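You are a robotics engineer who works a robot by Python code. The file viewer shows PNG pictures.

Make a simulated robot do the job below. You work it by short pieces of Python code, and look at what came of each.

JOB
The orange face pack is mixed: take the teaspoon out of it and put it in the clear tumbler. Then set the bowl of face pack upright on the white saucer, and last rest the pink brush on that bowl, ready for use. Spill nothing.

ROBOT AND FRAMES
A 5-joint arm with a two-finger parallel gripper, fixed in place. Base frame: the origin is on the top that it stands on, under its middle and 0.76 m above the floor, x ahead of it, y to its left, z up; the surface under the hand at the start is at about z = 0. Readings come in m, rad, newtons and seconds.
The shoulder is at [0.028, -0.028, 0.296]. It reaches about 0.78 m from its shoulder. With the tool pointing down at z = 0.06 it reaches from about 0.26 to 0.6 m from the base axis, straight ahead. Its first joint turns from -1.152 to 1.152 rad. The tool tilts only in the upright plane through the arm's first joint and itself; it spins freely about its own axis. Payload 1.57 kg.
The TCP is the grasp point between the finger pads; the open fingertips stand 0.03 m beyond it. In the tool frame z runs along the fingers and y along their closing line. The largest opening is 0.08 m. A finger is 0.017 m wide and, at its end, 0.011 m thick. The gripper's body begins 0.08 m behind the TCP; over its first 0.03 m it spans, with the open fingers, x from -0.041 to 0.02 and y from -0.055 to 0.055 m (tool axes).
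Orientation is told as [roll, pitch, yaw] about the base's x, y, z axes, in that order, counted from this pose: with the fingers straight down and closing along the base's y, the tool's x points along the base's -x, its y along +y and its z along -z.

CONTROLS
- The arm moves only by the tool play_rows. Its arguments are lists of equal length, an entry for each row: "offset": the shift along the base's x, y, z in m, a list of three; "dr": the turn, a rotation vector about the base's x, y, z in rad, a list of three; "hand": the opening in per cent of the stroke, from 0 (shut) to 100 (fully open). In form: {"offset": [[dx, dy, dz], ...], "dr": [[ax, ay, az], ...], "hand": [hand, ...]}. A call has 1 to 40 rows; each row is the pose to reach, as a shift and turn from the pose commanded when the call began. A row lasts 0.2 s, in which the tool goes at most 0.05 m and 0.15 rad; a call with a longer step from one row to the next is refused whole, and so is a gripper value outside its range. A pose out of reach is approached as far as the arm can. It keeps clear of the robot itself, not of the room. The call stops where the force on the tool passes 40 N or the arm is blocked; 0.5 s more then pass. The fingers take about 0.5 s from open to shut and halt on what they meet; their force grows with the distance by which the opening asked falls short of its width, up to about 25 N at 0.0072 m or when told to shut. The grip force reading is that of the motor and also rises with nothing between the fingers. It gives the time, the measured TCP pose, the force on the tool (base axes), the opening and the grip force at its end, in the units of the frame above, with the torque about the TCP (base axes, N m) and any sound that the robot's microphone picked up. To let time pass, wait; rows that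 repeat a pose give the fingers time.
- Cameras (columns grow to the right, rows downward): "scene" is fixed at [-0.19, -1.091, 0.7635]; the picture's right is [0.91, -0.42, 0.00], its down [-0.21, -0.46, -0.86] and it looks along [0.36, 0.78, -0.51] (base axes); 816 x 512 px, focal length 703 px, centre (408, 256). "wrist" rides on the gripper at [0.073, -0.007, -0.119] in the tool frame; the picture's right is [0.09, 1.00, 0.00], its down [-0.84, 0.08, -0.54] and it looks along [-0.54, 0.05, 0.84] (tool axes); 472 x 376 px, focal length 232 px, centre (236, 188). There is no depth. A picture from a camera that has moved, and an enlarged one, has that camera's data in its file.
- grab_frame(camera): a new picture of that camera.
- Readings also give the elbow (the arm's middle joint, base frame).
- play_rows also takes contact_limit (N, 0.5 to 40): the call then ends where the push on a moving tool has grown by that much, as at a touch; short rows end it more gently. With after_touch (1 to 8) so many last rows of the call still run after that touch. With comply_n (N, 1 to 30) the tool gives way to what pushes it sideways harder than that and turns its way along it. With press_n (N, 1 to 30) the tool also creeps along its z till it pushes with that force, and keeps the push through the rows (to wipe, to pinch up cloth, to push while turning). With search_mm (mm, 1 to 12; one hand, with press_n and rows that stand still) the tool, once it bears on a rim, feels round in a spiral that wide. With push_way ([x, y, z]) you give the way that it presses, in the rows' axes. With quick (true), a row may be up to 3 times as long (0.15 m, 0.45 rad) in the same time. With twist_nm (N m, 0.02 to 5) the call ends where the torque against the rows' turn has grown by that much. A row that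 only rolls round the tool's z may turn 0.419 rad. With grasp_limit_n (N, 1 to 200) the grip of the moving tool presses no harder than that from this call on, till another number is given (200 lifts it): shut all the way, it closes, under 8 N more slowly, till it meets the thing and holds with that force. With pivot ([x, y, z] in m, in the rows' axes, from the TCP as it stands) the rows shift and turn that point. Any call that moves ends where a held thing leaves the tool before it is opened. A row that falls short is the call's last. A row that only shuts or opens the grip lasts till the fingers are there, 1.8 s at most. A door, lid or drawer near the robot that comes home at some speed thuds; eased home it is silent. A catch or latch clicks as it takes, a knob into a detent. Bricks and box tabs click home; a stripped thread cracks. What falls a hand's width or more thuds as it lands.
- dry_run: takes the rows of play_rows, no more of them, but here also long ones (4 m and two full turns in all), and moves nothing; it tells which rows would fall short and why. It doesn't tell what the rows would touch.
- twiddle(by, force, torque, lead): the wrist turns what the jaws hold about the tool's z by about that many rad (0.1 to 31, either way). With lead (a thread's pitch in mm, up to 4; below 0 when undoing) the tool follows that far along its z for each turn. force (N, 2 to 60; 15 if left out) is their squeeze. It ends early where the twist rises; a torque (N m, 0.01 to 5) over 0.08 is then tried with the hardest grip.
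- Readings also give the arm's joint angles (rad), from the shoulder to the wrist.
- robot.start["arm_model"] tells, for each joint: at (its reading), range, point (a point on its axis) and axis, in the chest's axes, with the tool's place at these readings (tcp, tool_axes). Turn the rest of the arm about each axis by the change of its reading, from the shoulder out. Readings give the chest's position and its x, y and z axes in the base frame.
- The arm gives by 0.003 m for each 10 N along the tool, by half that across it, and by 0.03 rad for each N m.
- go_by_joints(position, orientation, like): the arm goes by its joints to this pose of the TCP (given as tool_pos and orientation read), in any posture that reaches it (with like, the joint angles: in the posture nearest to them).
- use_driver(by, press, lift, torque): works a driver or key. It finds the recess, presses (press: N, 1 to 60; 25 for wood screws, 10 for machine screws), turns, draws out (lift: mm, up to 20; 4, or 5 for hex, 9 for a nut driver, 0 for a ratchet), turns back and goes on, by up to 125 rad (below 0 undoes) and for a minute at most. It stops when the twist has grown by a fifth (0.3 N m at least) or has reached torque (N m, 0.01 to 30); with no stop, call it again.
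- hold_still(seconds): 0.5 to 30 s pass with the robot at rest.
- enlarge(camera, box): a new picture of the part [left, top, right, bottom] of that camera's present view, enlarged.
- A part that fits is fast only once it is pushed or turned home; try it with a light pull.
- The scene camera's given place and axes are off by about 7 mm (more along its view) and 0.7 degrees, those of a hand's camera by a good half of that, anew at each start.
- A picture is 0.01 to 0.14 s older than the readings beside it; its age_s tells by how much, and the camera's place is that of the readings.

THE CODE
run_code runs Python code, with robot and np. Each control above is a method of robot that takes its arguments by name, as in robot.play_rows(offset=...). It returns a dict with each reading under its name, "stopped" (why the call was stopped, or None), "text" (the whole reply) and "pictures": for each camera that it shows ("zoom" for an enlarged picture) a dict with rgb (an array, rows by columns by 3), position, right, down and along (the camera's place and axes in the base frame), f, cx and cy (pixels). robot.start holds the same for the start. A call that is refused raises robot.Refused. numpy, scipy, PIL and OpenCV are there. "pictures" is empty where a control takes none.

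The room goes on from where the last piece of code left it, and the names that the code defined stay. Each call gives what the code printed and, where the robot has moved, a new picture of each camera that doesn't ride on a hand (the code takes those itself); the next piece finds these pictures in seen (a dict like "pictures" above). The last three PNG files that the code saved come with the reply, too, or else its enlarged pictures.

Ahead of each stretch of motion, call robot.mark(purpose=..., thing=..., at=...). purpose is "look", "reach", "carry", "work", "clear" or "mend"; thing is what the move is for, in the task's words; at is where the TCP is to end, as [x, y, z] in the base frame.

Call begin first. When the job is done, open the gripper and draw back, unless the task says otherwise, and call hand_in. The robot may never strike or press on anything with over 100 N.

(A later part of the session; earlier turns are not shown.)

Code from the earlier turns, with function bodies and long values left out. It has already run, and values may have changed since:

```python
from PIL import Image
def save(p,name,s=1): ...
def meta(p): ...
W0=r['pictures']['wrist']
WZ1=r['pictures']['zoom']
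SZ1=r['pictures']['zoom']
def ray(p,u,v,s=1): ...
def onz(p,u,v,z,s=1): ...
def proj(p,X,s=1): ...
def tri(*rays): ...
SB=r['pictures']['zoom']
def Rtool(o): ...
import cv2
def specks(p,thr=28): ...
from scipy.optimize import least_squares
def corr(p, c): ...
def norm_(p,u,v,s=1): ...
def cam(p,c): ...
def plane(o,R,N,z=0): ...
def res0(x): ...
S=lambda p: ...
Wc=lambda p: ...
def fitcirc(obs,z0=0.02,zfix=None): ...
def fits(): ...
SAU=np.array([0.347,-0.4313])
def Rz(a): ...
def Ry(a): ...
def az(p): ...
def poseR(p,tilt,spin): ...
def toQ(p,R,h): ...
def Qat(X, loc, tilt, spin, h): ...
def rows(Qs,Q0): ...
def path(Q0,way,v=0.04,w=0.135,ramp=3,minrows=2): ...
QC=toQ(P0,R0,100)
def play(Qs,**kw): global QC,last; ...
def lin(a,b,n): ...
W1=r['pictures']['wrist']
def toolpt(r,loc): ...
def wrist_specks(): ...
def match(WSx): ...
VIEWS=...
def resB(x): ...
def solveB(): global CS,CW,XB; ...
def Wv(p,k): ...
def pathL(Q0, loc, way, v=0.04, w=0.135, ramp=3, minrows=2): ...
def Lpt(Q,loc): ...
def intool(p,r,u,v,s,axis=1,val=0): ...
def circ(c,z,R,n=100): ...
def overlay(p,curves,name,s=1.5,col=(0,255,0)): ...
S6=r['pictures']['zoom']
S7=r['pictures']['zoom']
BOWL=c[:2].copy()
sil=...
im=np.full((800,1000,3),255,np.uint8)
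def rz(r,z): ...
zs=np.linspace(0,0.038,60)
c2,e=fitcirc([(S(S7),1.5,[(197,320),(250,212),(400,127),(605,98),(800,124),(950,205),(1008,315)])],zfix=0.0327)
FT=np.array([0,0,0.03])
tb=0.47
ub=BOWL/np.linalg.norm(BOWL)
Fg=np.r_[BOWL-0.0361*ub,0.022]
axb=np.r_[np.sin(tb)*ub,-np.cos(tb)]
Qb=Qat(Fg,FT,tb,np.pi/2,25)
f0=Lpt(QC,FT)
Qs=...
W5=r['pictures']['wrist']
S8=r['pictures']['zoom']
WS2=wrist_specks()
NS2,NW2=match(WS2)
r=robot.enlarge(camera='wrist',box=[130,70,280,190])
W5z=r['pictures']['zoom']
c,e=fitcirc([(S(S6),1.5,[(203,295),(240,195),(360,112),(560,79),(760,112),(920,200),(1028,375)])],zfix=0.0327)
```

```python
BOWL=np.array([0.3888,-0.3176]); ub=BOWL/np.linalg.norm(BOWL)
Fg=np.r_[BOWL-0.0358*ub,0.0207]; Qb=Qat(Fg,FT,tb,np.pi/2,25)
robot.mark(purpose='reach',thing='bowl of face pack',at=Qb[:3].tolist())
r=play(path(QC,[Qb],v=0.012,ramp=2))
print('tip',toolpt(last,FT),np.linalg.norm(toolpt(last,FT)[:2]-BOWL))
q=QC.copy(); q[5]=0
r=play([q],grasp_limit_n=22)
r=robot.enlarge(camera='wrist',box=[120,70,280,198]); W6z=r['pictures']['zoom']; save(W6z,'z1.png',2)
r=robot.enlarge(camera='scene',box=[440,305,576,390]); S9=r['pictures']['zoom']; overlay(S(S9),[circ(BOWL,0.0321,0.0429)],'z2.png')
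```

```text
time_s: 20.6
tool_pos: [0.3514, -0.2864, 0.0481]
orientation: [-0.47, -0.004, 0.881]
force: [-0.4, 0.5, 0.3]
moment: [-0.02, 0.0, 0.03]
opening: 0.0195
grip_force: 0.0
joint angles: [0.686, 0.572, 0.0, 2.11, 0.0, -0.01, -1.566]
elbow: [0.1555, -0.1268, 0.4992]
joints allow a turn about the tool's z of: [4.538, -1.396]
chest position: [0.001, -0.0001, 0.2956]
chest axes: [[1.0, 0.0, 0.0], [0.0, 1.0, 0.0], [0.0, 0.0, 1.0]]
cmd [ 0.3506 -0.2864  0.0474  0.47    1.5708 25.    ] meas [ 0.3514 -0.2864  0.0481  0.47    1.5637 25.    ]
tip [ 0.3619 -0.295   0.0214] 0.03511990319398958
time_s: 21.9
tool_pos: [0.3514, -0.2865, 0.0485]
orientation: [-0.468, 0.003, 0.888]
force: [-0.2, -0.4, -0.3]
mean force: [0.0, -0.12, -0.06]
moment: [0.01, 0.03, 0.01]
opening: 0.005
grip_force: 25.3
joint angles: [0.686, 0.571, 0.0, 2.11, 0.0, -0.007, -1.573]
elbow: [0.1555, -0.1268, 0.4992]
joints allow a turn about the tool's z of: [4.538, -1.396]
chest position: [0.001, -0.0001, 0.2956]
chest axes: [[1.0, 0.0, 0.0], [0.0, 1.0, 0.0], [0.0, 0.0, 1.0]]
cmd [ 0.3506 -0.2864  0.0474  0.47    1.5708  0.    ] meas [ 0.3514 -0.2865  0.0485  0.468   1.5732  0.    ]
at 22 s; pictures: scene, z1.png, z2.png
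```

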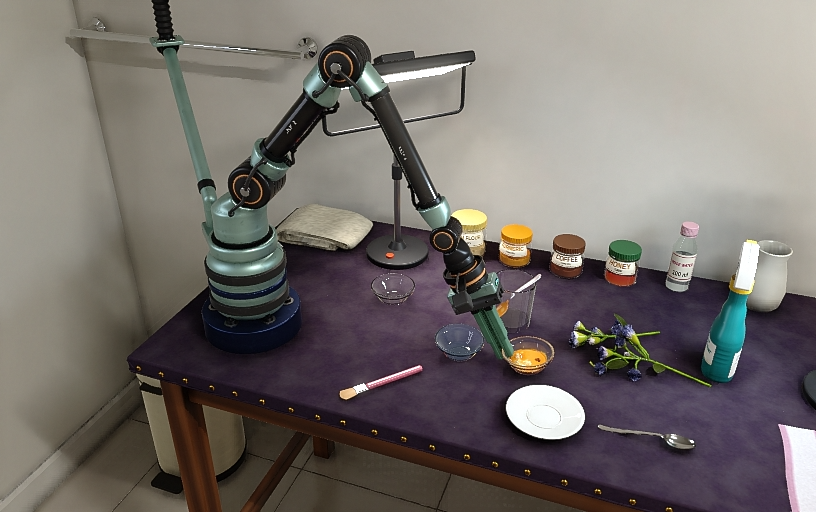

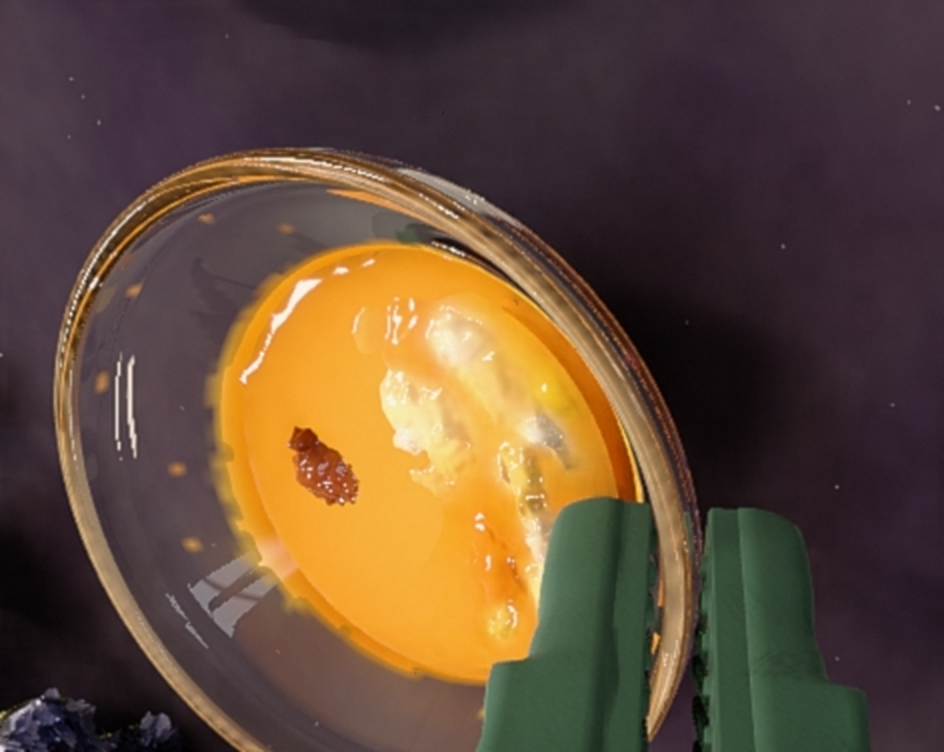

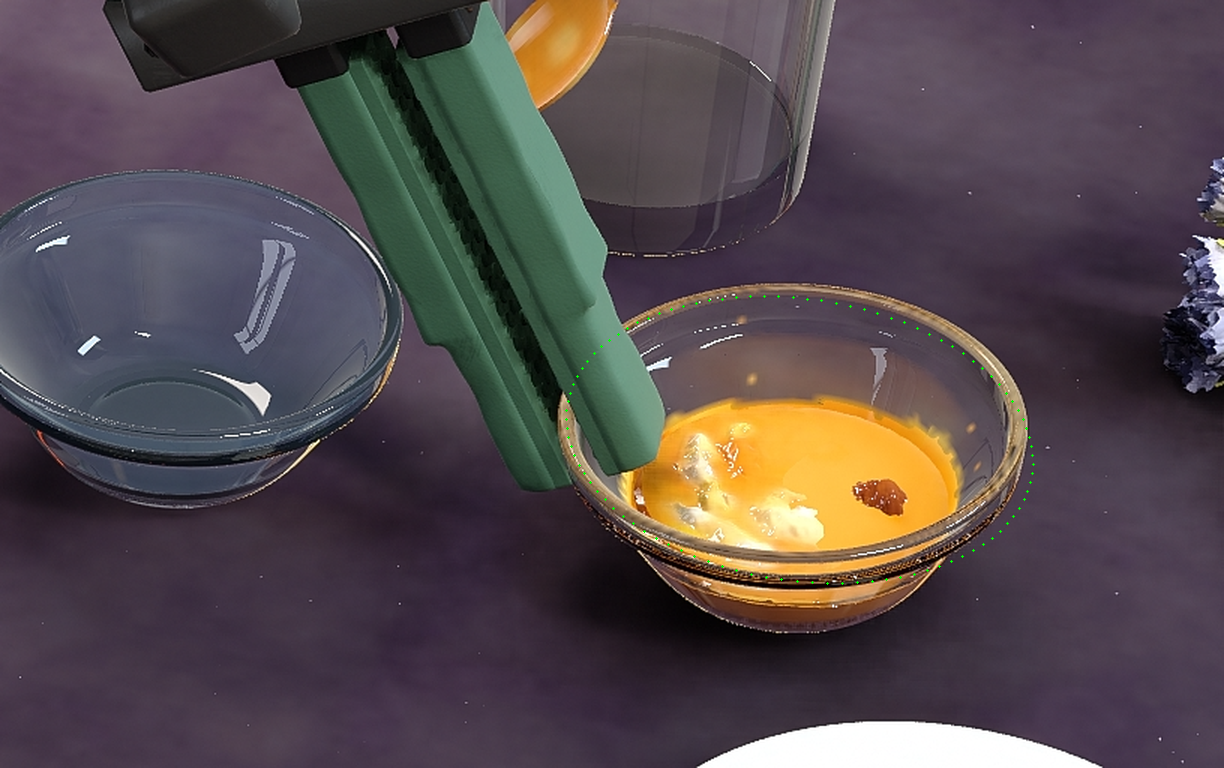

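```python
def fitrim(obs,c0,R=0.0429,ax0=(0,0)):
    def res(x):
        n=np.array([x[3],x[4],1.]); n/=np.linalg.norm(n); r=[]
        for p,sc,pts,Rr in obs:
            for u,v in pts:
                o,d=ray(p,u,v,sc); X=o+d*((x[:3]-o)@n)/(d@n); r.append(np.linalg.norm(X-x[:3])-Rr)
        return np.array(r)*1000
    s=least_squares(res,np.r_[c0,ax0],x_scale=[.01,.01,.01,.1,.1]); n=np.array([s.x[3],s.x[4],1.])
    return s.x[:3],n/np.linalg.norm(n),np.abs(s.fun).max()
# before the pinch
c_a,n_a,e=fitrim([(S(S8),1.5,[(564,425),(590,360),(660,314),(765,297),(890,317),(980,370),(1032,465)],0.0429),(S(S8),1.5,[(620,512),(720,563),(840,579),(950,558),(1010,508)],0.0414),
  (Wv(W5z,2),2,[(124,330),(150,210),(230,125),(325,99),(150,470),(230,612),(330,703)],0.0429)],[*BOWL,0.032]); print(c_a,n_a,e)
VIEWS2=dict(r=last)
def Wk(p,k=2):
    q=Wc(p); q['position']=q['position']+XB[17+6*k:20+6*k]; return q
c_b,n_b,e=fitrim([(S(S9),1.5,[(558,425),(640,315),(700,293),(790,283),(900,301),(980,345),(1027,430)],0.0429),(S(S9),1.5,[(620,508),(720,549),(820,556),(930,535),(1000,483)],0.0414),
  (Wk(W6z),2,[(54,390),(80,268),(160,180),(285,148),(85,545),(160,672),(230,742)],0.0429)],[*BOWL,0.032]); print(c_b,n_b,e)
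ut=np.array([-ub[1],ub[0]])
print('radial tilt',n_a[:2]@ub,n_b[:2]@ub,'side',n_a[:2]@ut,n_b[:2]@ut)
def circ3(c,n,R,N=100):
    a=np.cross(n,[0,1,0]);a/=np.linalg.norm(a);b=np.cross(n,a);t=np.linspace(0,2*np.pi,N); return c+R*(np.outer(np.cos(t),a)+np.outer(np.sin(t),b))
overlay(S(S9),[circ3(c_b,n_b,0.0429)],'z2.png'); overlay(Wk(W6z),[circ3(c_b,n_b,0.0429)],'z1.png',2)
Rl=Rtool(last['orientation']); BC=Rl.T@(c_b-last['tool_pos']); BN=Rl.T@n_b; print(BC,BN)
```

```text
[ 0.3884 -0.3175  0.0317] [ 0.     -0.0037  1.    ] 0.8820562277268296
[ 0.3866 -0.3175  0.0365] [-0.0628  0.055   0.9965] 0.6036977229689072
radial tilt 0.0023259593214814884 -0.08342753193376529 side -0.002825455952795662 0.002824357480970881
[ 0.0018 -0.0364  0.0319] [-0.     -0.3751 -0.927 ]
at 22 s; pictures: z2.png, z1.png
```

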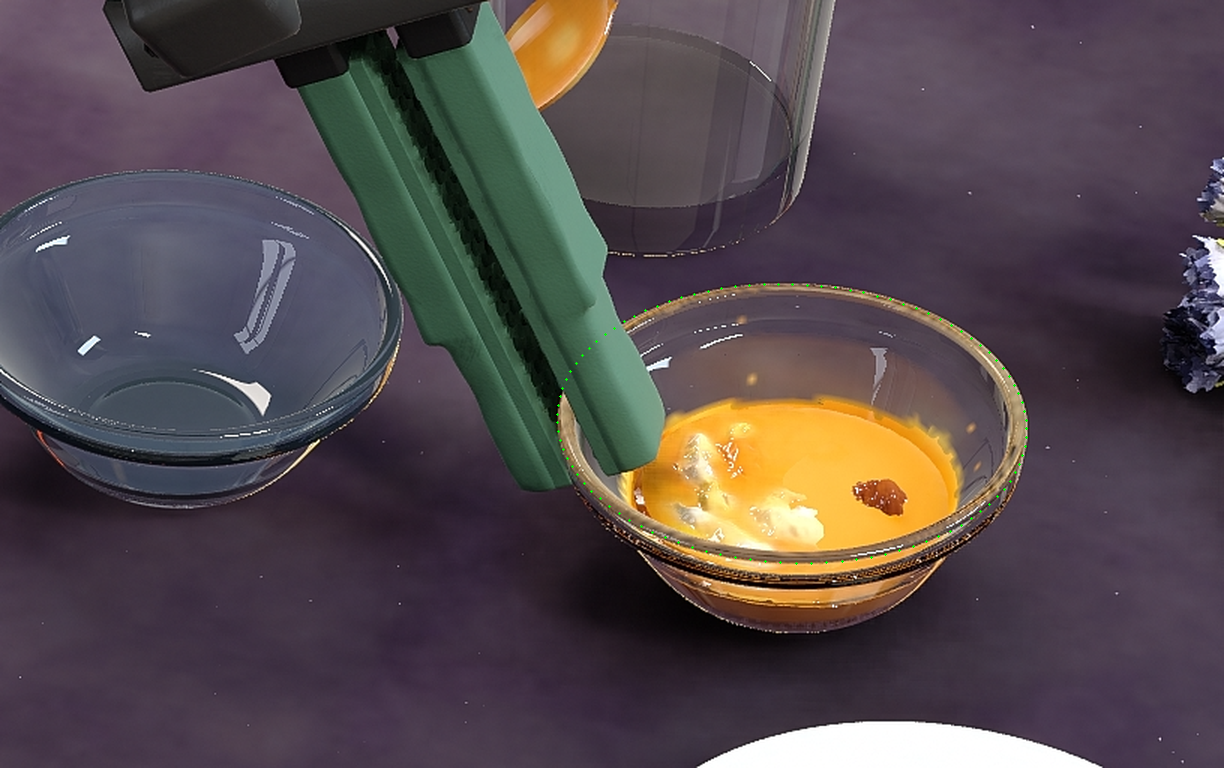

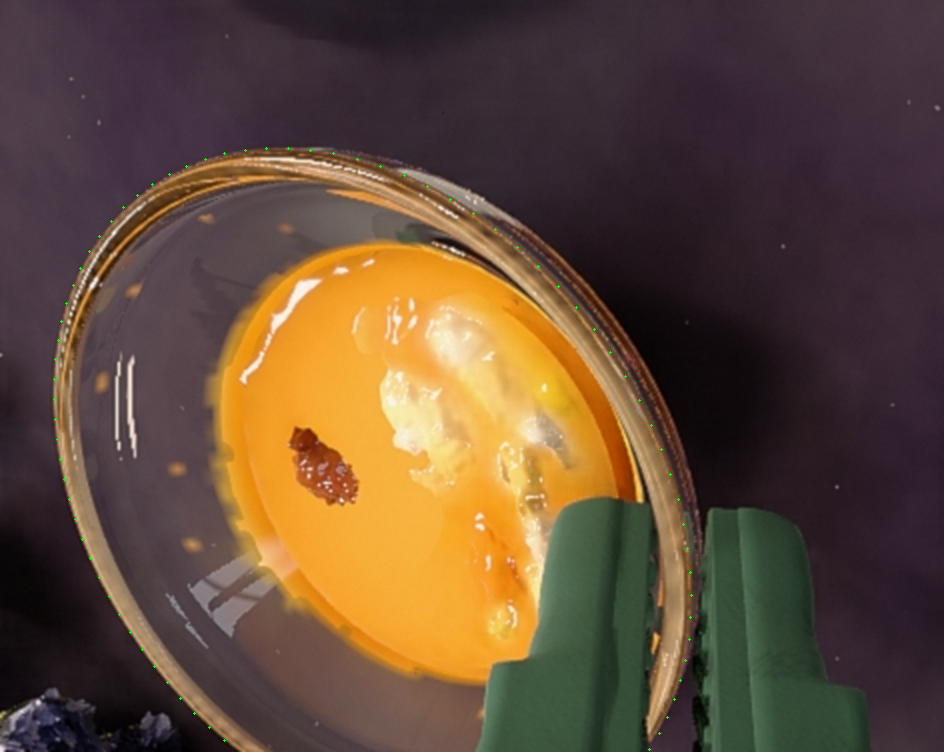

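```python
SAU=np.array([0.3465,-0.4311]); tl=0.387
Qs=pathL(QC,BC,[np.r_[0.385,-0.324,0.062,tl+0.01,np.pi/2,0],np.r_[0.367,-0.375,0.074,tl,np.pi/2,0],np.r_[SAU+[0.002,0.005],0.064,tl,np.pi/2,0],np.r_[SAU,0.045,tl,np.pi/2,0]],v=0.014,ramp=3)
print(np.c_[[Lpt(q,BC) for q in Qs],Qs[:,3:]])
robot.mark(purpose='carry',thing='bowl of face pack',at=Qat([*SAU,0.036],BC,tl,np.pi/2,0)[:3].tolist())
r=play(Qs)
cb=toolpt(last,BC); nb=Rtool(last['orientation'])@BN; print(cb,nb)
r=robot.enlarge(camera='wrist',box=[110,70,290,214]); W7z=r['pictures']['zoom']; overlay(Wk(W7z),[circ3(cb,nb,0.0429),circ(SAU,0.0152,0.0597)],'z1.png',2)
r=robot.enlarge(camera='scene',box=[475,362,611,447]); S10=r['pictures']['zoom']; overlay(S(S10),[circ3(cb,nb,0.0429),circ(SAU,0.0152,0.0597)],'z2.png')
```

```text
[[ 0.3857 -0.3175  0.0375  0.4642  1.5708  0.    ]
 [ 0.3857 -0.3179  0.0435  0.4466  1.5708  0.    ]
 [ 0.3855 -0.3199  0.0533  0.4179  1.5708  0.    ]
 [ 0.3845 -0.3263  0.0639  0.3952  1.5708  0.    ]
 [ 0.3806 -0.3383  0.0688  0.3909  1.5708  0.    ]
 [ 0.376  -0.3507  0.0716  0.3887  1.5708  0.    ]
 [ 0.3713 -0.3634  0.0734  0.3874  1.5708  0.    ]
 [ 0.3666 -0.3761  0.074   0.387   1.5708  0.    ]
 [ 0.362  -0.3889  0.0734  0.387   1.5708  0.    ]
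 [ 0.3575 -0.4016  0.0718  0.387   1.5708  0.    ]
 [ 0.3529 -0.4141  0.0693  0.387   1.5708  0.    ]
 [ 0.3486 -0.4259  0.0642  0.387   1.5708  0.    ]
 [ 0.347  -0.4299  0.054   0.387   1.5708  0.    ]
 [ 0.3466 -0.4309  0.0472  0.387   1.5708  0.    ]
 [ 0.3465 -0.4311  0.045   0.387   1.5708  0.    ]]
time_s: 25.2
tool_pos: [0.3195, -0.3943, 0.0612]
orientation: [-0.39, 0.002, 0.68]
force: [0.2, -0.4, -1.6]
moment: [0.03, 0.02, 0.01]
opening: 0.005
grip_force: 25.2
joint angles: [0.89, 0.674, 0.0, 1.801, 0.0, 0.276, -1.574]
elbow: [0.1405, -0.1693, 0.4862]
joints allow a turn about the tool's z of: [4.538, -1.396]
chest position: [0.001, -0.0001, 0.2956]
chest axes: [[1.0, 0.0, 0.0], [0.0, 1.0, 0.0], [0.0, 0.0, 1.0]]
cmd [ 0.3191 -0.3944  0.0608  0.387   1.5708  0.    ] meas [ 0.3195 -0.3943  0.0612  0.39    1.5706  0.    ]
[ 0.3469 -0.4311  0.0456] [-0.0019  0.0056  1.    ]
at 25 s; pictures: scene, z1.png, z2.png
```

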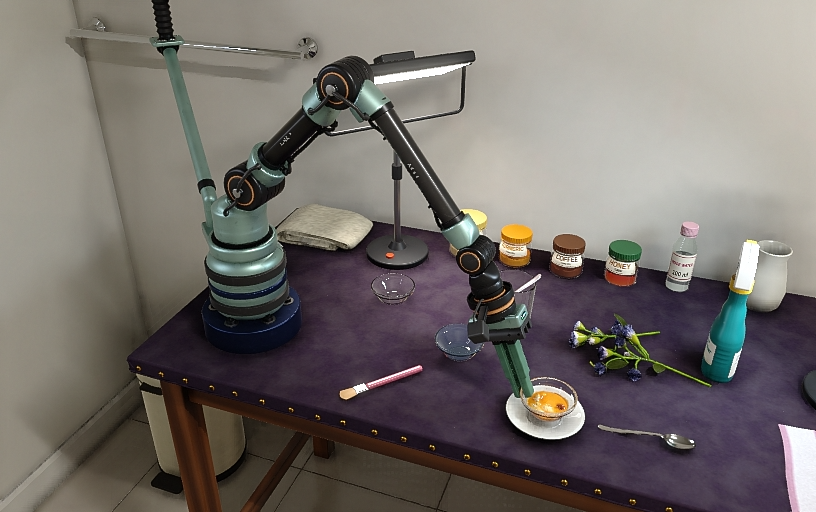

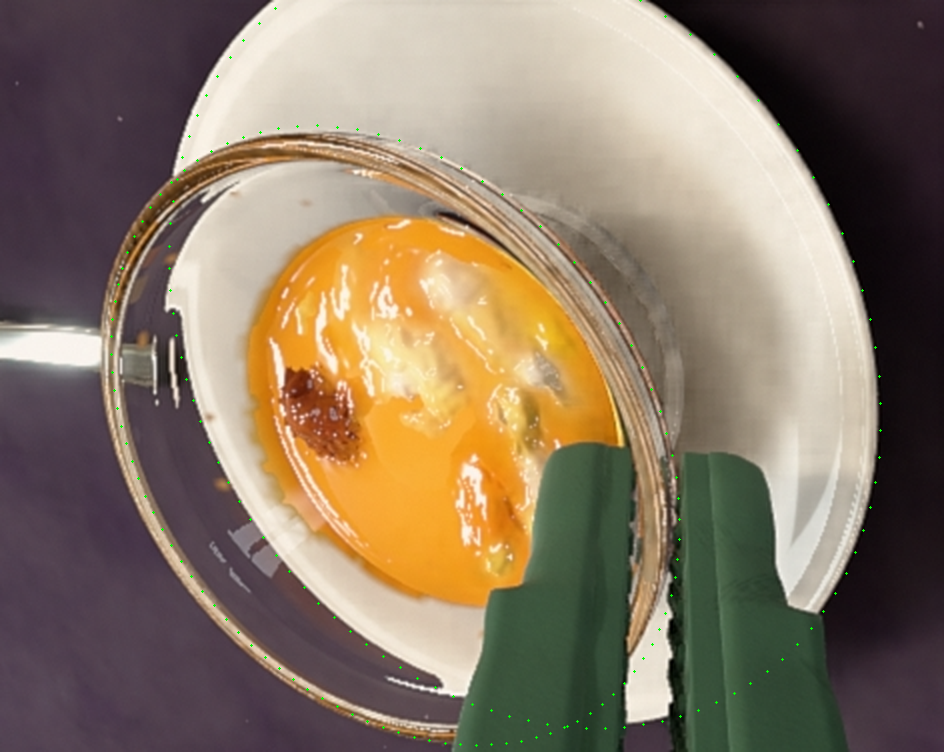

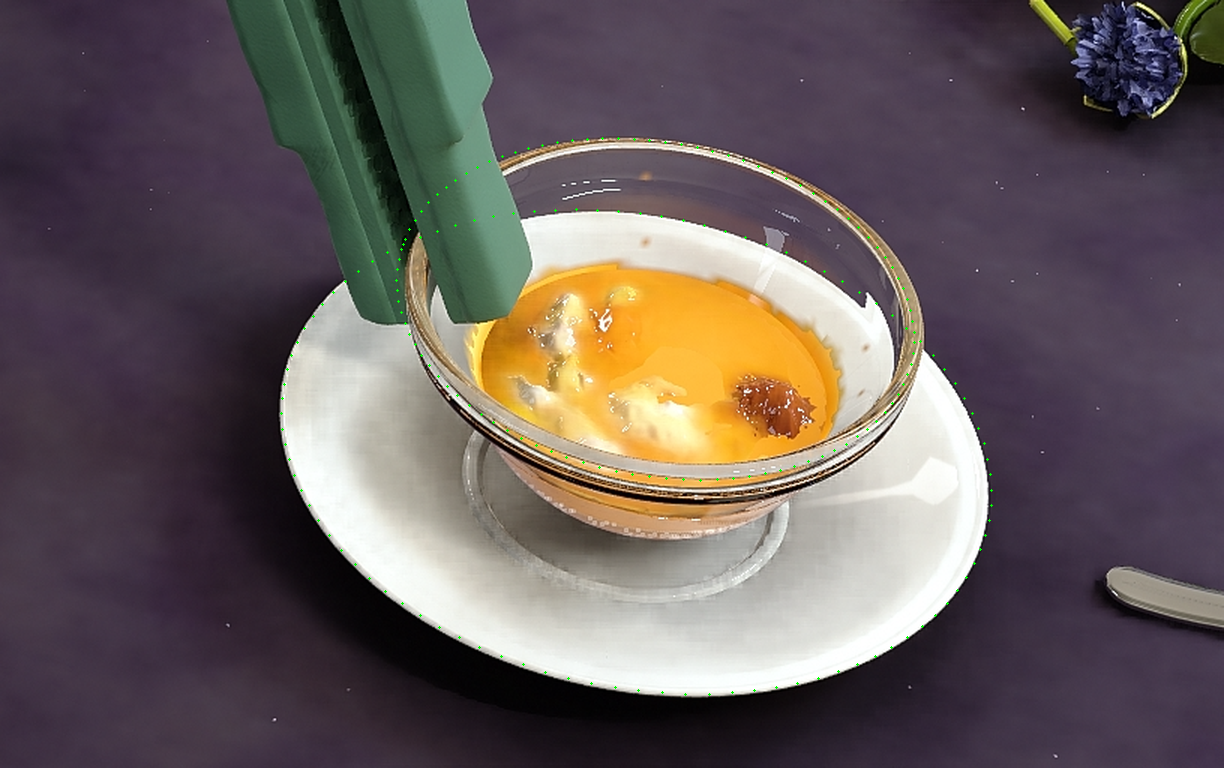

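```python
Qe=Qat([*SAU,0.0335],BC,tl,np.pi/2,0)
r=play(lin(QC,Qe,5),contact_limit=2.5)
cb=toolpt(last,BC); nb=Rtool(last['orientation'])@BN; print(cb,nb,r['stopped'])
r=robot.enlarge(camera='scene',box=[475,362,611,447]); S10=r['pictures']['zoom']; overlay(S(S10),[circ(SAU,0.036,0.0429),circ(SAU,0.0152,0.0597)],'z2.png')
```

```text
time_s: 26.7
tool_pos: [0.3179, -0.3935, 0.0537]
orientation: [-0.39, 0.002, 0.68]
force: [-0.8, 1.1, 0.0]
moment: [0.02, 0.02, 0.03]
opening: 0.005
grip_force: 25.2
joint angles: [0.89, 0.695, 0.0, 1.799, 0.0, 0.258, -1.574]
elbow: [0.1397, -0.1712, 0.478]
joints allow a turn about the tool's z of: [4.538, -1.396]
chest position: [0.001, -0.0001, 0.2956]
chest axes: [[1.0, 0.0, 0.0], [0.0, 1.0, 0.0], [0.0, 0.0, 1.0]]
stopped in row 5: the force on the tool changed by as much as was asked; the commanded pose now lies on the row's line, as far along as the tool got
cmd [ 0.3191 -0.3944  0.0493  0.387   1.5708  0.    ] meas [ 0.3179 -0.3935  0.0537  0.39    1.572   0.    ]
[ 0.3453 -0.4303  0.0381] [-0.0019  0.0056  1.    ] stopped in row 5: the force on the tool changed by as much as was asked; the commanded pose now lies on the row's line, as far along as the tool got
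at 27 s; pictures: scene, z2.png
```

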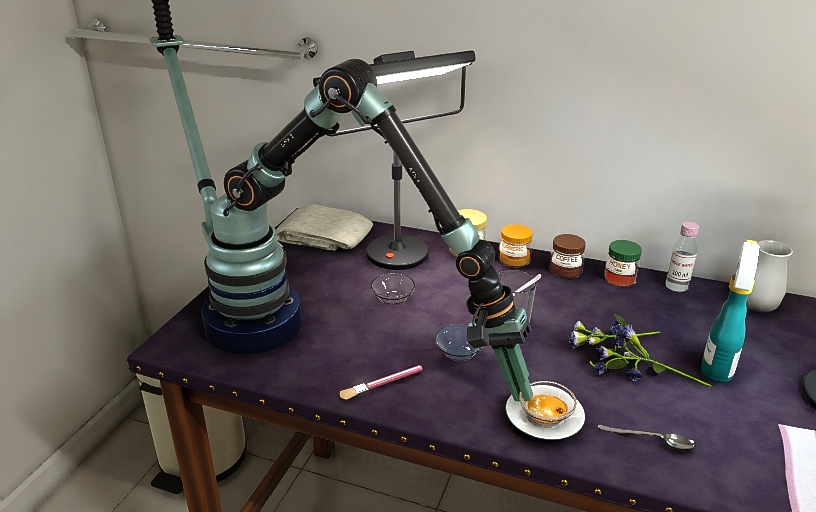

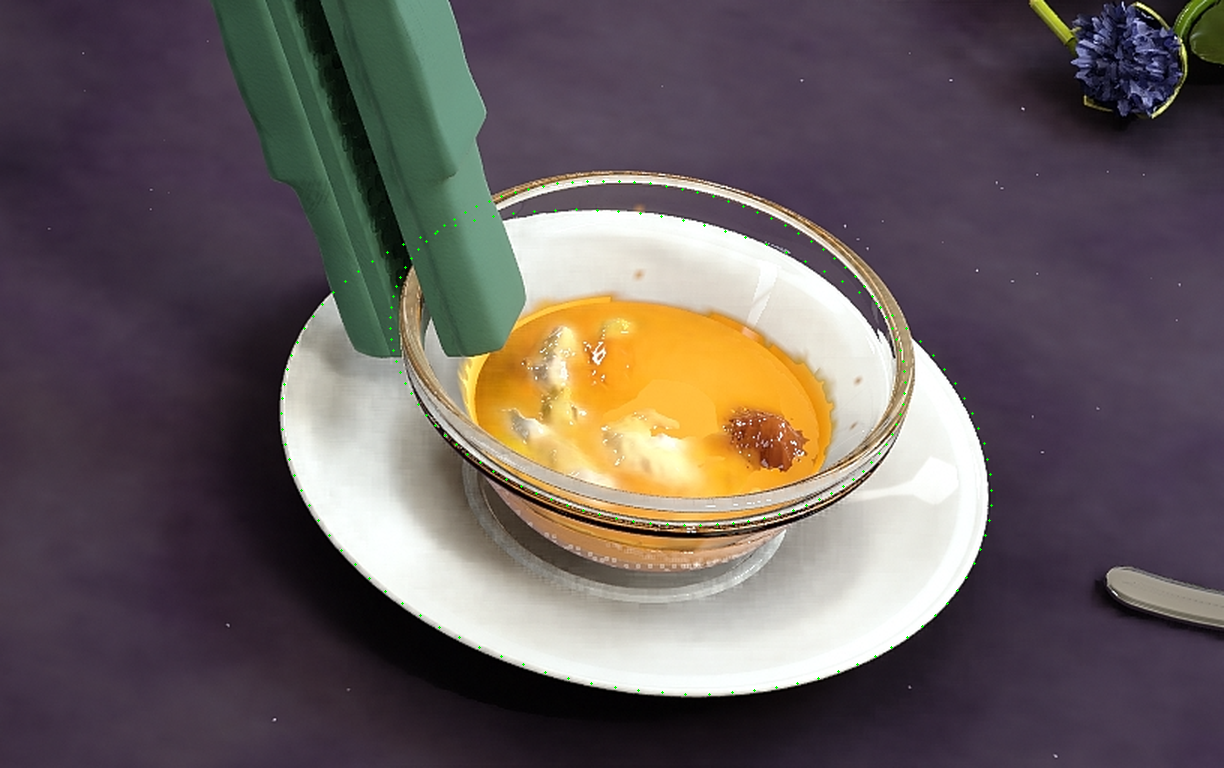

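```python
QC=np.r_[0.3191,-0.3944,0.0535,tl,np.pi/2,0]
robot.mark(purpose='clear',thing='bowl of face pack',at=QC[:3].tolist())
q=QC.copy(); q[5]=19
r=play([q])
r=robot.enlarge(camera='scene',box=[475,362,611,447]); S11=r['pictures']['zoom']; overlay(S(S11),[circ(SAU,0.036,0.0429),circ(SAU,0.0152,0.0597)],'z2.png')
BR={}
for n,uv,z in [('end',(1060,252),0.004),('hs',(464,455),0.004),('fe',(325,505),0.004),('tip',(175,566),0.003)]: BR[n]=onz(S(SB),*uv,z,1.5); print(n,BR[n])
print(tri(ray(S(SB),1060,252,1.5),ray(Wv(W0,0),522,103,2)))
print(tri(ray(S(SB),1060,252,1.5),ray(Wv(W1,1),22,79,2)))
db=BR['end']-BR['hs']; db/=np.linalg.norm(db); yb=np.arctan2(db[1],db[0]); GB=BR['hs']+0.029*db; print(GB,yb)
Qbr=np.r_[GB[:2],0.031,0,yb-az(GB),40]
f0=Lpt(QC,FT); ax=poseR(QC[:3],QC[3],QC[4])[:,2]
Qs=pathL(QC,FT,[np.r_[f0-0.035*ax,tl,np.pi/2,19],np.r_[0.24,-0.33,0.085,0.19,1.33,35],np.r_[GB[:2]+[0.007,-0.007],0.06,0.02,Qbr[4]+0.02,40],np.r_[GB[:2],0.032,0,Qbr[4],40]],v=0.03)
print(np.c_[[Lpt(q,FT) for q in Qs],Qs[:,3:]])
print(robot.dry_run(**rows(list(Qs)+[Qbr],QC))['text'])
```

```text
time_s: 27.5
tool_pos: [0.3179, -0.3935, 0.0537]
orientation: [-0.39, 0.002, 0.68]
force: [-0.6, 0.0, 1.1]
mean force: [0.07, 0.22, 0.24]
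moment: [0.01, -0.02, -0.02]
opening: 0.0151
grip_force: 0.0
joint angles: [0.89, 0.695, 0.0, 1.799, 0.0, 0.258, -1.574]
elbow: [0.1397, -0.1712, 0.478]
joints allow a turn about the tool's z of: [4.538, -1.396]
chest position: [0.001, -0.0001, 0.2956]
chest axes: [[1.0, 0.0, 0.0], [0.0, 1.0, 0.0], [0.0, 0.0, 1.0]]
cmd [ 0.3191 -0.3944  0.0535  0.387   1.5708 19.    ] meas [ 0.3179 -0.3935  0.0537  0.39    1.572  19.    ]
end [ 0.2249 -0.247   0.004 ]
hs [ 0.1235 -0.2527  0.004 ]
fe [ 0.1006 -0.2545  0.004 ]
tip [ 0.0762 -0.2568  0.003 ]
(array([ 0.2255, -0.245 ,  0.0023]), [0.00030115838251612505, 0.0003011583825161368])
(array([ 0.2258, -0.2466,  0.0026]), [0.0008532161377954614, 0.0008532161377954538])
[ 0.1524 -0.2511  0.004 ] 0.0562420798999908
[[ 0.3257 -0.4023  0.0303  0.387   1.5708 19.    ]
 [ 0.3233 -0.399   0.0439  0.387   1.5708 19.    ]
 [ 0.314  -0.3889  0.0623  0.3836  1.5667 19.3332]
 [ 0.2941 -0.3724  0.0738  0.3379  1.5119 23.6259]
 [ 0.2724 -0.3557  0.0807  0.2768  1.4378 28.9815]
 [ 0.2503 -0.3384  0.0845  0.2154  1.3622 33.6082]
 [ 0.2286 -0.3203  0.0845  0.1648  1.2968 36.0065]
 [ 0.2074 -0.3017  0.0815  0.1207  1.2362 37.6018]
 [ 0.1867 -0.2833  0.076   0.0789  1.1779 38.8972]
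 [ 0.167  -0.2653  0.0667  0.0379  1.1227 39.8335]
 [ 0.1557 -0.2544  0.0503  0.0098  1.0906 40.    ]
 [ 0.153  -0.2518  0.0366  0.0021  1.0832 40.    ]
 [ 0.1524 -0.2511  0.032   0.      1.0814 40.    ]]
every row is in reach
at 28 s; pictures: scene, z2.png
```

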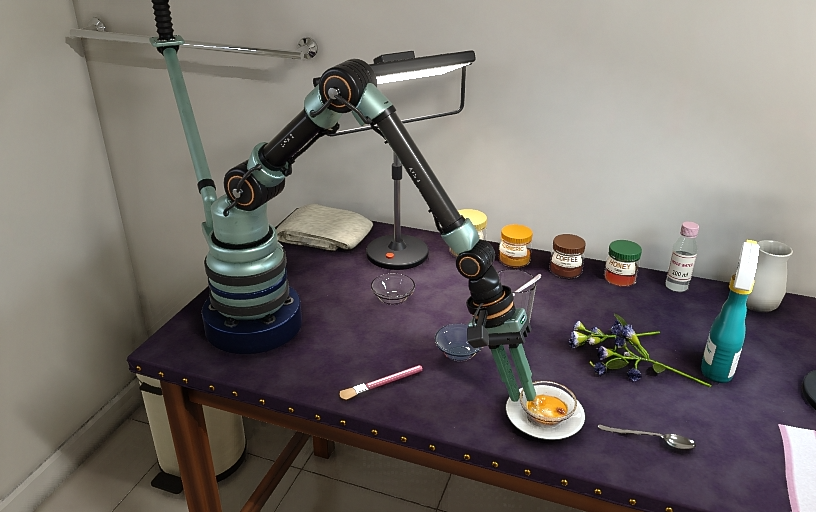

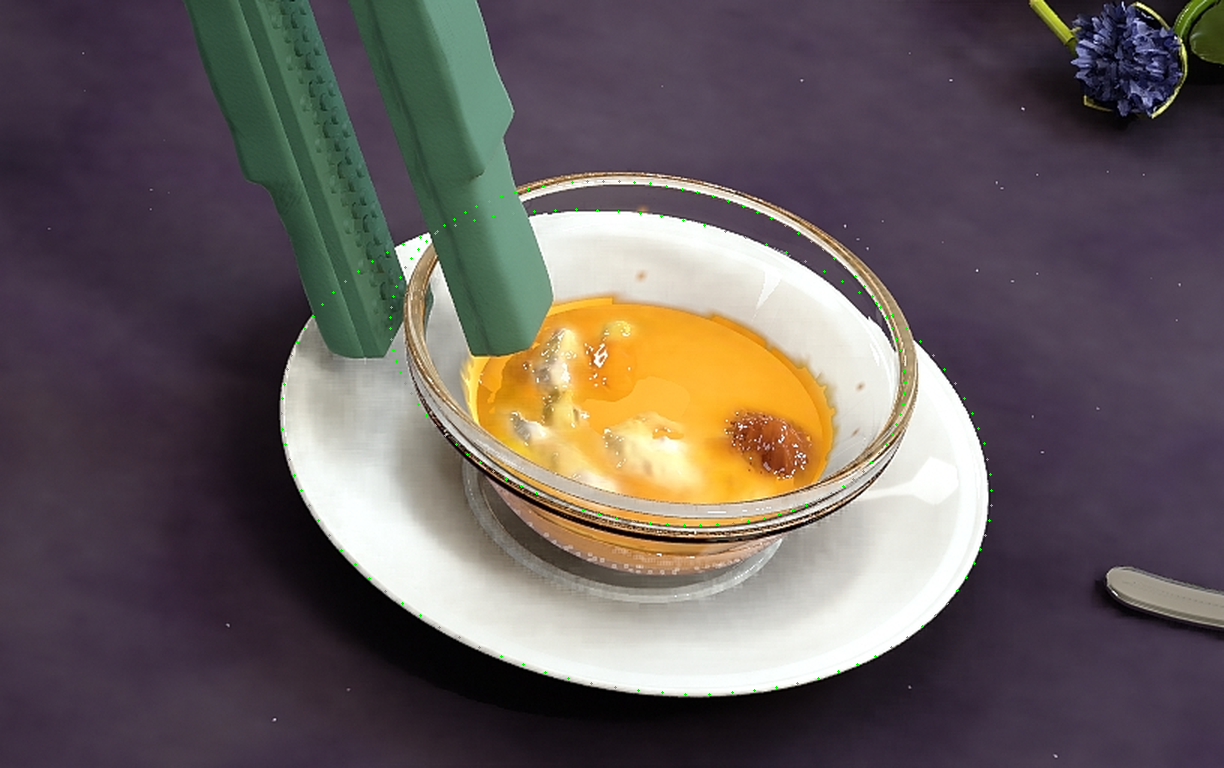

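```python
robot.mark(purpose='reach',thing='pink brush',at=Qbr[:3].tolist())
r=play(Qs)
r=robot.grab_frame(camera='wrist'); W8=r['pictures']['wrist']; overlay(Wc(W8),list(BR.values()),'z1.png',2)
r=robot.enlarge(camera='scene',box=[315,335,451,420]); S12=r['pictures']['zoom']; save(S12,'z2.png',1.5)
for sx in (1,-1):
  for sy in (1,-1): print(sx,sy,proj(S(S12),toolpt(last,[sx*0.0082,sy*(last['opening']/2+0.0009),0.030]),1.5))
for n in BR: print(n,proj(Wc(W8),BR[n],2))
r=robot.enlarge(camera='scene',box=[487,371,603,444]); S13=r['pictures']['zoom']; save(S13,'z3.png',1.5)
```

```text
time_s: 30.5
tool_pos: [0.15, -0.2503, 0.0628]
orientation: [-0.005, -0.002, 0.062]
force: [-0.6, 1.2, -0.9]
moment: [0.01, 0.0, -0.01]
opening: 0.033
grip_force: 0.0
joint angles: [1.03, 0.284, 0.0, 2.393, 0.0, 0.463, -1.091]
elbow: [0.0699, -0.1161, 0.5349]
joints allow a turn about the tool's z of: [4.014, -1.92]
chest position: [0.001, -0.0001, 0.2956]
chest axes: [[1.0, 0.0, 0.0], [0.0, 1.0, 0.0], [0.0, 0.0, 1.0]]
cmd [ 0.1524 -0.2511  0.062   0.      1.0814 40.    ] meas [ 0.15   -0.2503  0.0628  0.0054  1.0929 40.    ]
1 1 [517.1456 253.7899]
1 -1 [602.5021 362.2195]
-1 1 [597.8174 226.9357]
-1 -1 [684.5573 334.0899]
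end [452.3353 445.968 ]
hs [472.394  235.0049]
fe [477.2809 166.727 ]
tip [482.3082  80.4892]
at 31 s; pictures: scene, z1.png, z2.png, z3.png
```

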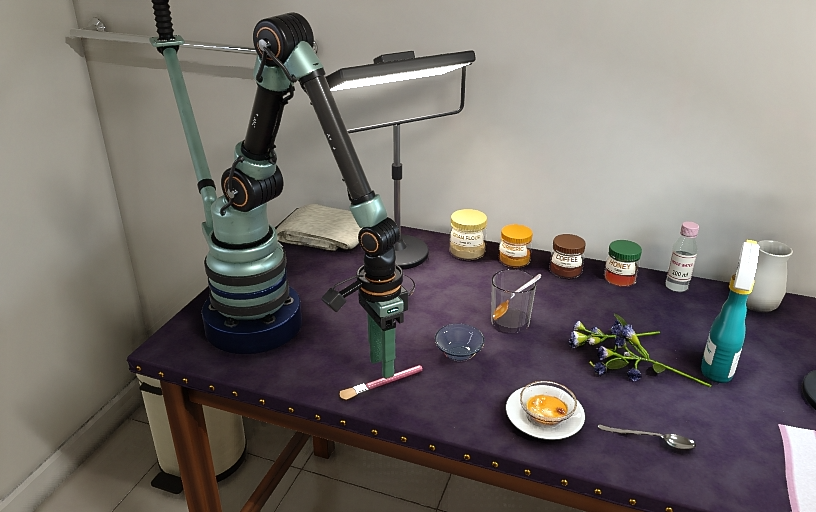

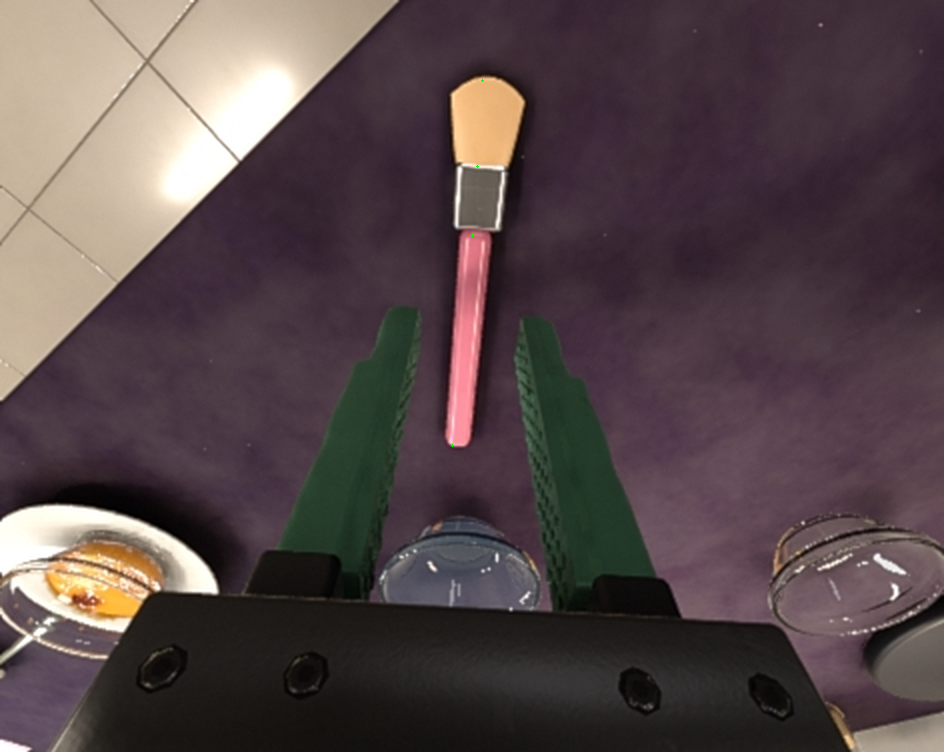

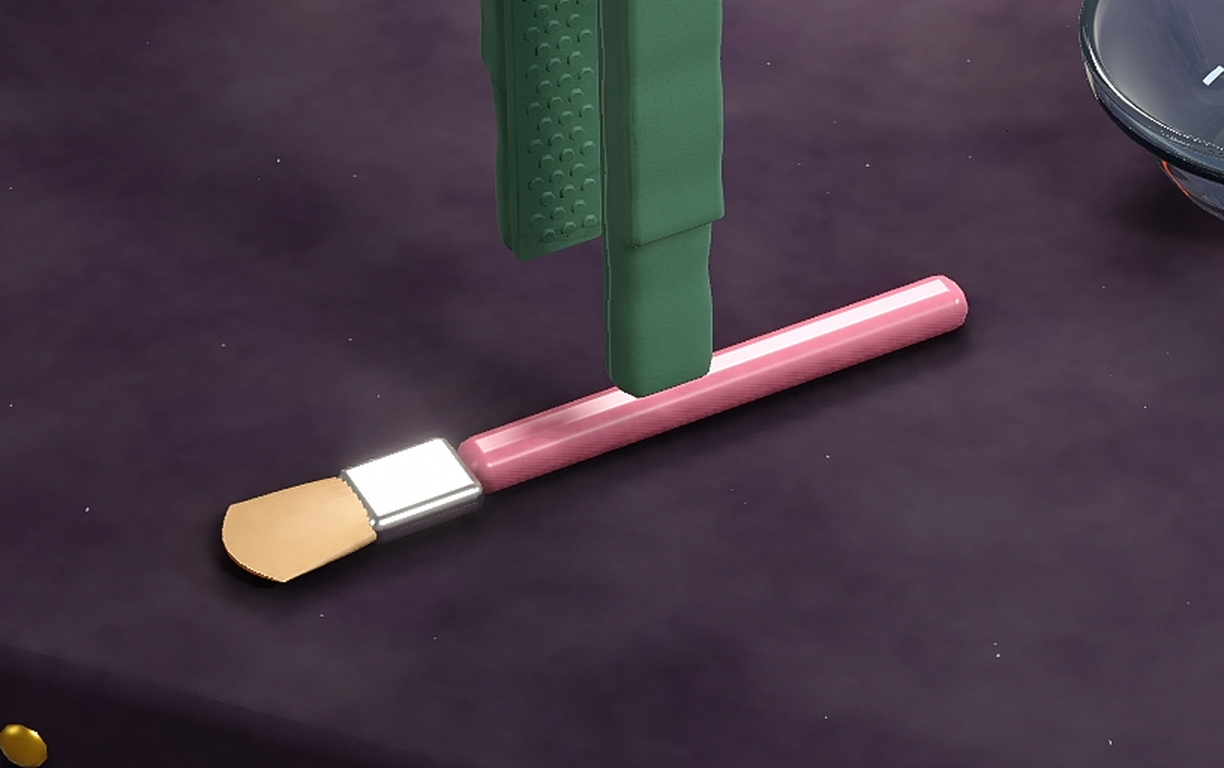

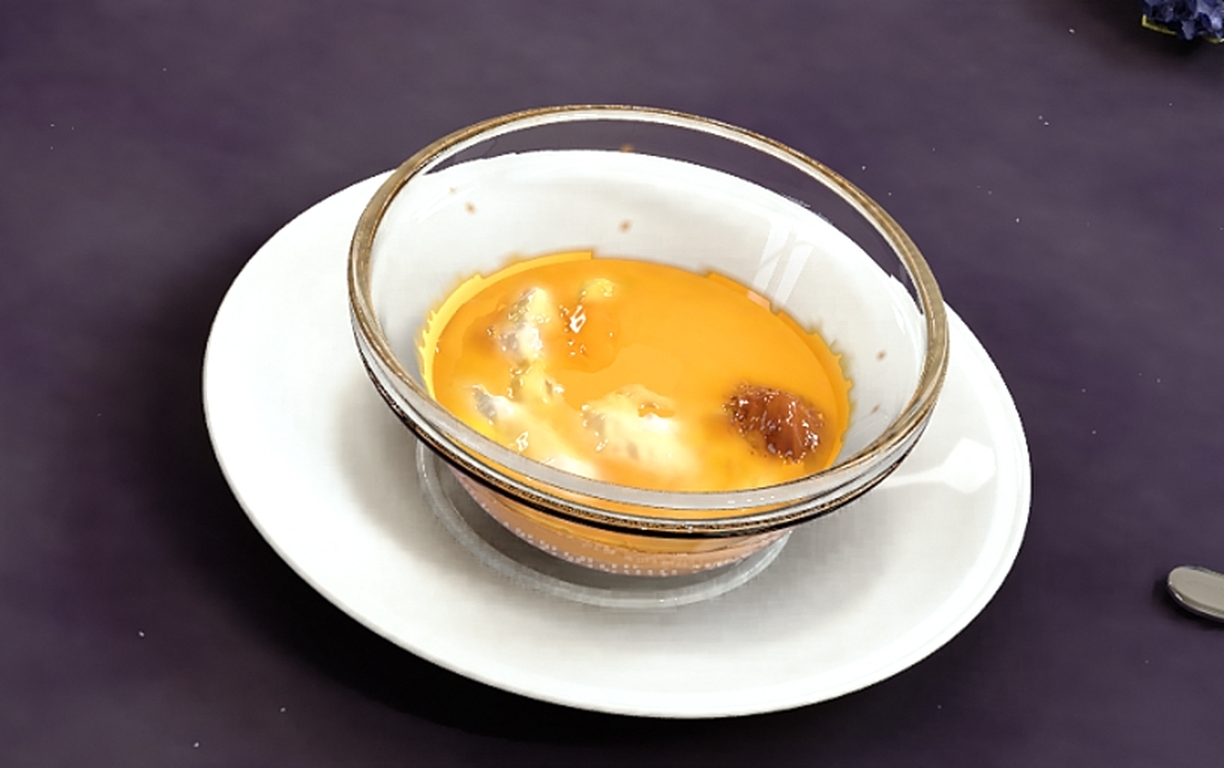

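```python
a=onz(Wc(W8),475,235,0.005,2); b=onz(Wc(W8),458,444,0.005,2); print(a,b)
db=(b-a)/np.linalg.norm(b-a); GB=a+0.029*db; yb=np.arctan2(db[1],db[0]); print(GB,yb)
Qbr=np.r_[GB[0]+0.001,GB[1]-0.0007,0.0312,0,0.066-az(GB),36]
robot.mark(purpose='reach',thing='pink brush',at=Qbr[:3].tolist())
r=play(lin(QC,Qbr,3),contact_limit=4)
q=QC.copy(); q[5]=0
if not r['stopped']: r=play([q],grasp_limit_n=12)
r=robot.grab_frame(camera='wrist'); W9=r['pictures']['wrist']; save(W9,'z1.png',2)
r=robot.enlarge(camera='scene',box=[315,335,451,420]); S14=r['pictures']['zoom']; save(S14,'z2.png',1.5)
obs=[(S(S13),1.5,[(348,275),(385,182),(470,125),(600,104),(750,130),(880,208),(949,335)],0.0429),(S(S13),1.5,[(420,403),(540,471),(700,500),(830,479),(915,412)],0.0414)]
print(fitrim(obs,[*SAU,0.037])); print(fitcirc([obs[0][:3]],zfix=0.0365),fitcirc([obs[0][:3]],zfix=0.038))
```

```text
[ 0.1231 -0.2518  0.005 ] [ 0.2223 -0.2446  0.005 ]
[ 0.152  -0.2497  0.005 ] 0.07296323270299587
time_s: 32.1
tool_pos: [0.1524, -0.2505, 0.0319]
orientation: [-0.003, -0.001, 0.069]
force: [0.1, 0.0, -0.3]
moment: [0.01, -0.02, -0.04]
opening: 0.0299
grip_force: 0.0
joint angles: [1.028, 0.415, 0.0, 2.377, 0.0, 0.347, -1.098]
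elbow: [0.0856, -0.1412, 0.5194]
joints allow a turn about the tool's z of: [4.014, -1.92]
chest position: [0.001, -0.0001, 0.2956]
chest axes: [[1.0, 0.0, 0.0], [0.0, 1.0, 0.0], [0.0, 0.0, 1.0]]
cmd [ 0.153  -0.2504  0.0312  0.      1.0901 36.    ] meas [ 0.1524 -0.2505  0.0319  0.0031  1.0932 36.    ]
time_s: 33.7
tool_pos: [0.1523, -0.2504, 0.032]
orientation: [-0.003, -0.001, 0.069]
force: [0.1, 0.2, 0.1]
mean force: [-0.14, -0.13, 0.12]
moment: [0.03, 0.01, -0.03]
opening: 0.0101
grip_force: 12.1
joint angles: [1.028, 0.415, 0.0, 2.377, 0.0, 0.347, -1.098]
elbow: [0.0856, -0.1412, 0.5194]
joints allow a turn about the tool's z of: [4.014, -1.92]
chest position: [0.001, -0.0001, 0.2956]
chest axes: [[1.0, 0.0, 0.0], [0.0, 1.0, 0.0], [0.0, 0.0, 1.0]]
cmd [ 0.153  -0.2504  0.0312  0.      1.0901  0.    ] meas [ 0.1523 -0.2504  0.032   0.0031  1.0933  0.    ]
(array([ 0.3492, -0.4309,  0.0368]), array([-0.0051, -0.0044,  1.    ]), np.float64(0.48639243733303306))
(array([ 0.3497, -0.4304,  0.02  ,  0.0428]), np.float64(0.26722396272164245)) (array([ 0.3485, -0.4317,  0.02  ,  0.0427]), np.float64(0.2666714779689522))
at 34 s; pictures: scene, z1.png, z2.png
```

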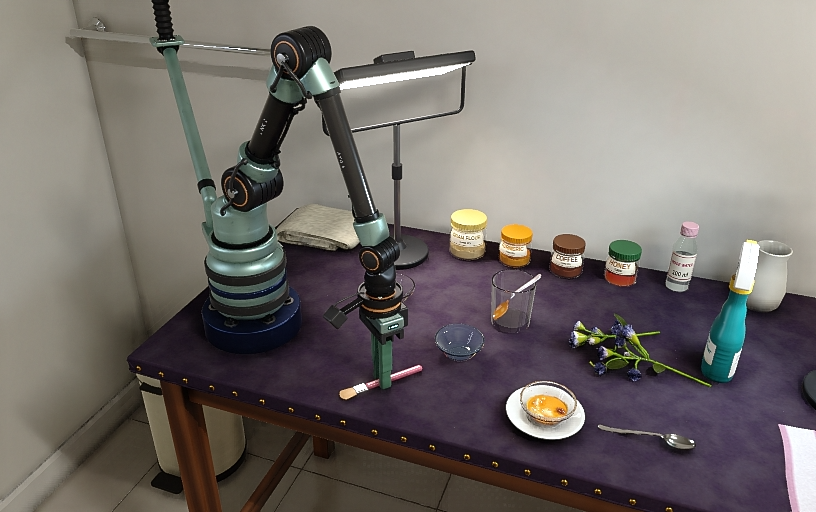

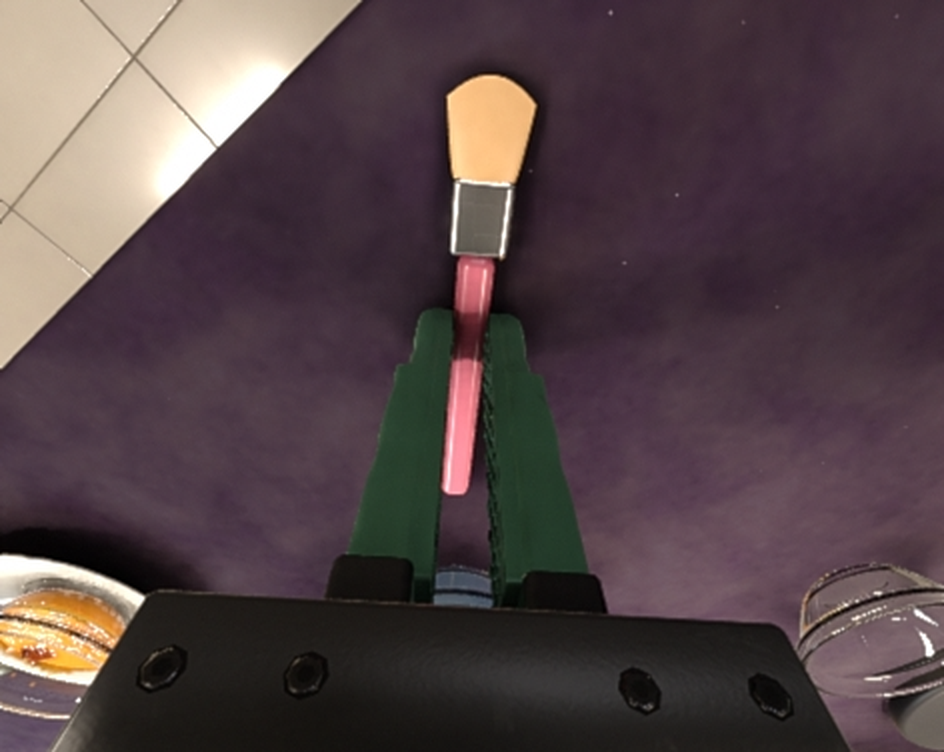

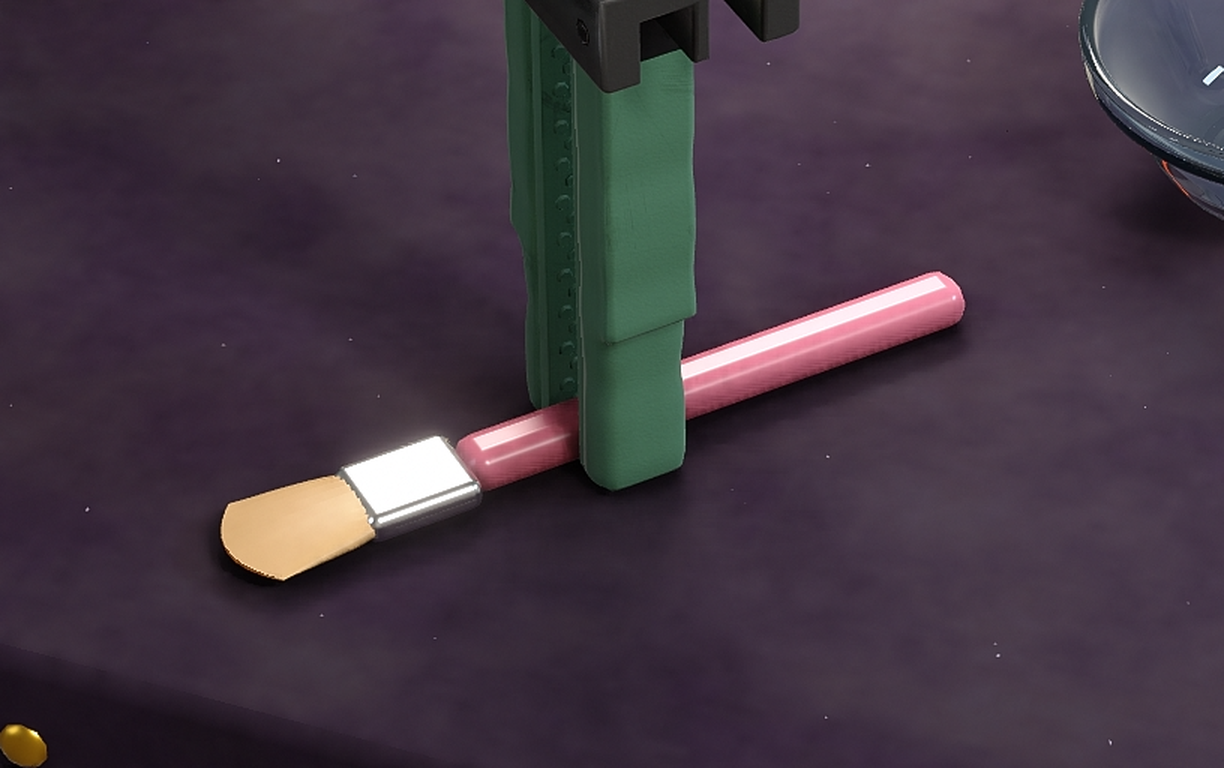

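```python
B2=np.array([0.3490,-0.4309]); sp=QC[4]
Qs=path(QC,[np.r_[0.160,-0.257,0.072,0,sp,0],np.r_[0.25,-0.34,0.115,0,sp-0.04,0],np.r_[B2+[-0.008,0.007],0.102,0,sp-0.08,0],np.r_[B2,0.079,0,sp-0.08,0]],v=0.025)
robot.mark(purpose='carry',thing='pink brush',at=[*B2.tolist(),0.070])
r=play(Qs)
r=robot.grab_frame(camera='wrist'); W10=r['pictures']['wrist']; overlay(Wc(W10),[circ(B2,0.037,0.0429)],'z1.png',2)
r=robot.enlarge(camera='scene',box=[480,350,632,445]); S15=r['pictures']['zoom']; overlay(S(S15),[np.array([toolpt(last,[x,0,0.028]) for x in np.linspace(-0.073,0.076,30)])],'z2.png')
```

```text
time_s: 35.6
tool_pos: [0.2301, -0.3215, 0.113]
orientation: [0.005, 0.002, 0.109]
force: [-1.1, 0.0, -0.6]
moment: [0.0, -0.03, 0.02]
opening: 0.0
grip_force: 5.0
joint angles: [0.949, 0.407, 0.0, 1.943, 0.0, 0.796, -1.061]
elbow: [0.0944, -0.1331, 0.5218]
joints allow a turn about the tool's z of: [4.014, -1.92]
chest position: [0.001, -0.0001, 0.2956]
chest axes: [[1.0, 0.0, 0.0], [0.0, 1.0, 0.0], [0.0, 0.0, 1.0]]
stopped in row 8: the held thing left the tool; the commanded pose is now the measured one
cmd [ 0.349  -0.4309  0.079   0.      1.0101  0.    ] meas [ 0.2301 -0.3215  0.113  -0.0053  1.0586  0.    ]
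at 36 s; pictures: scene, z1.png, z2.png
```

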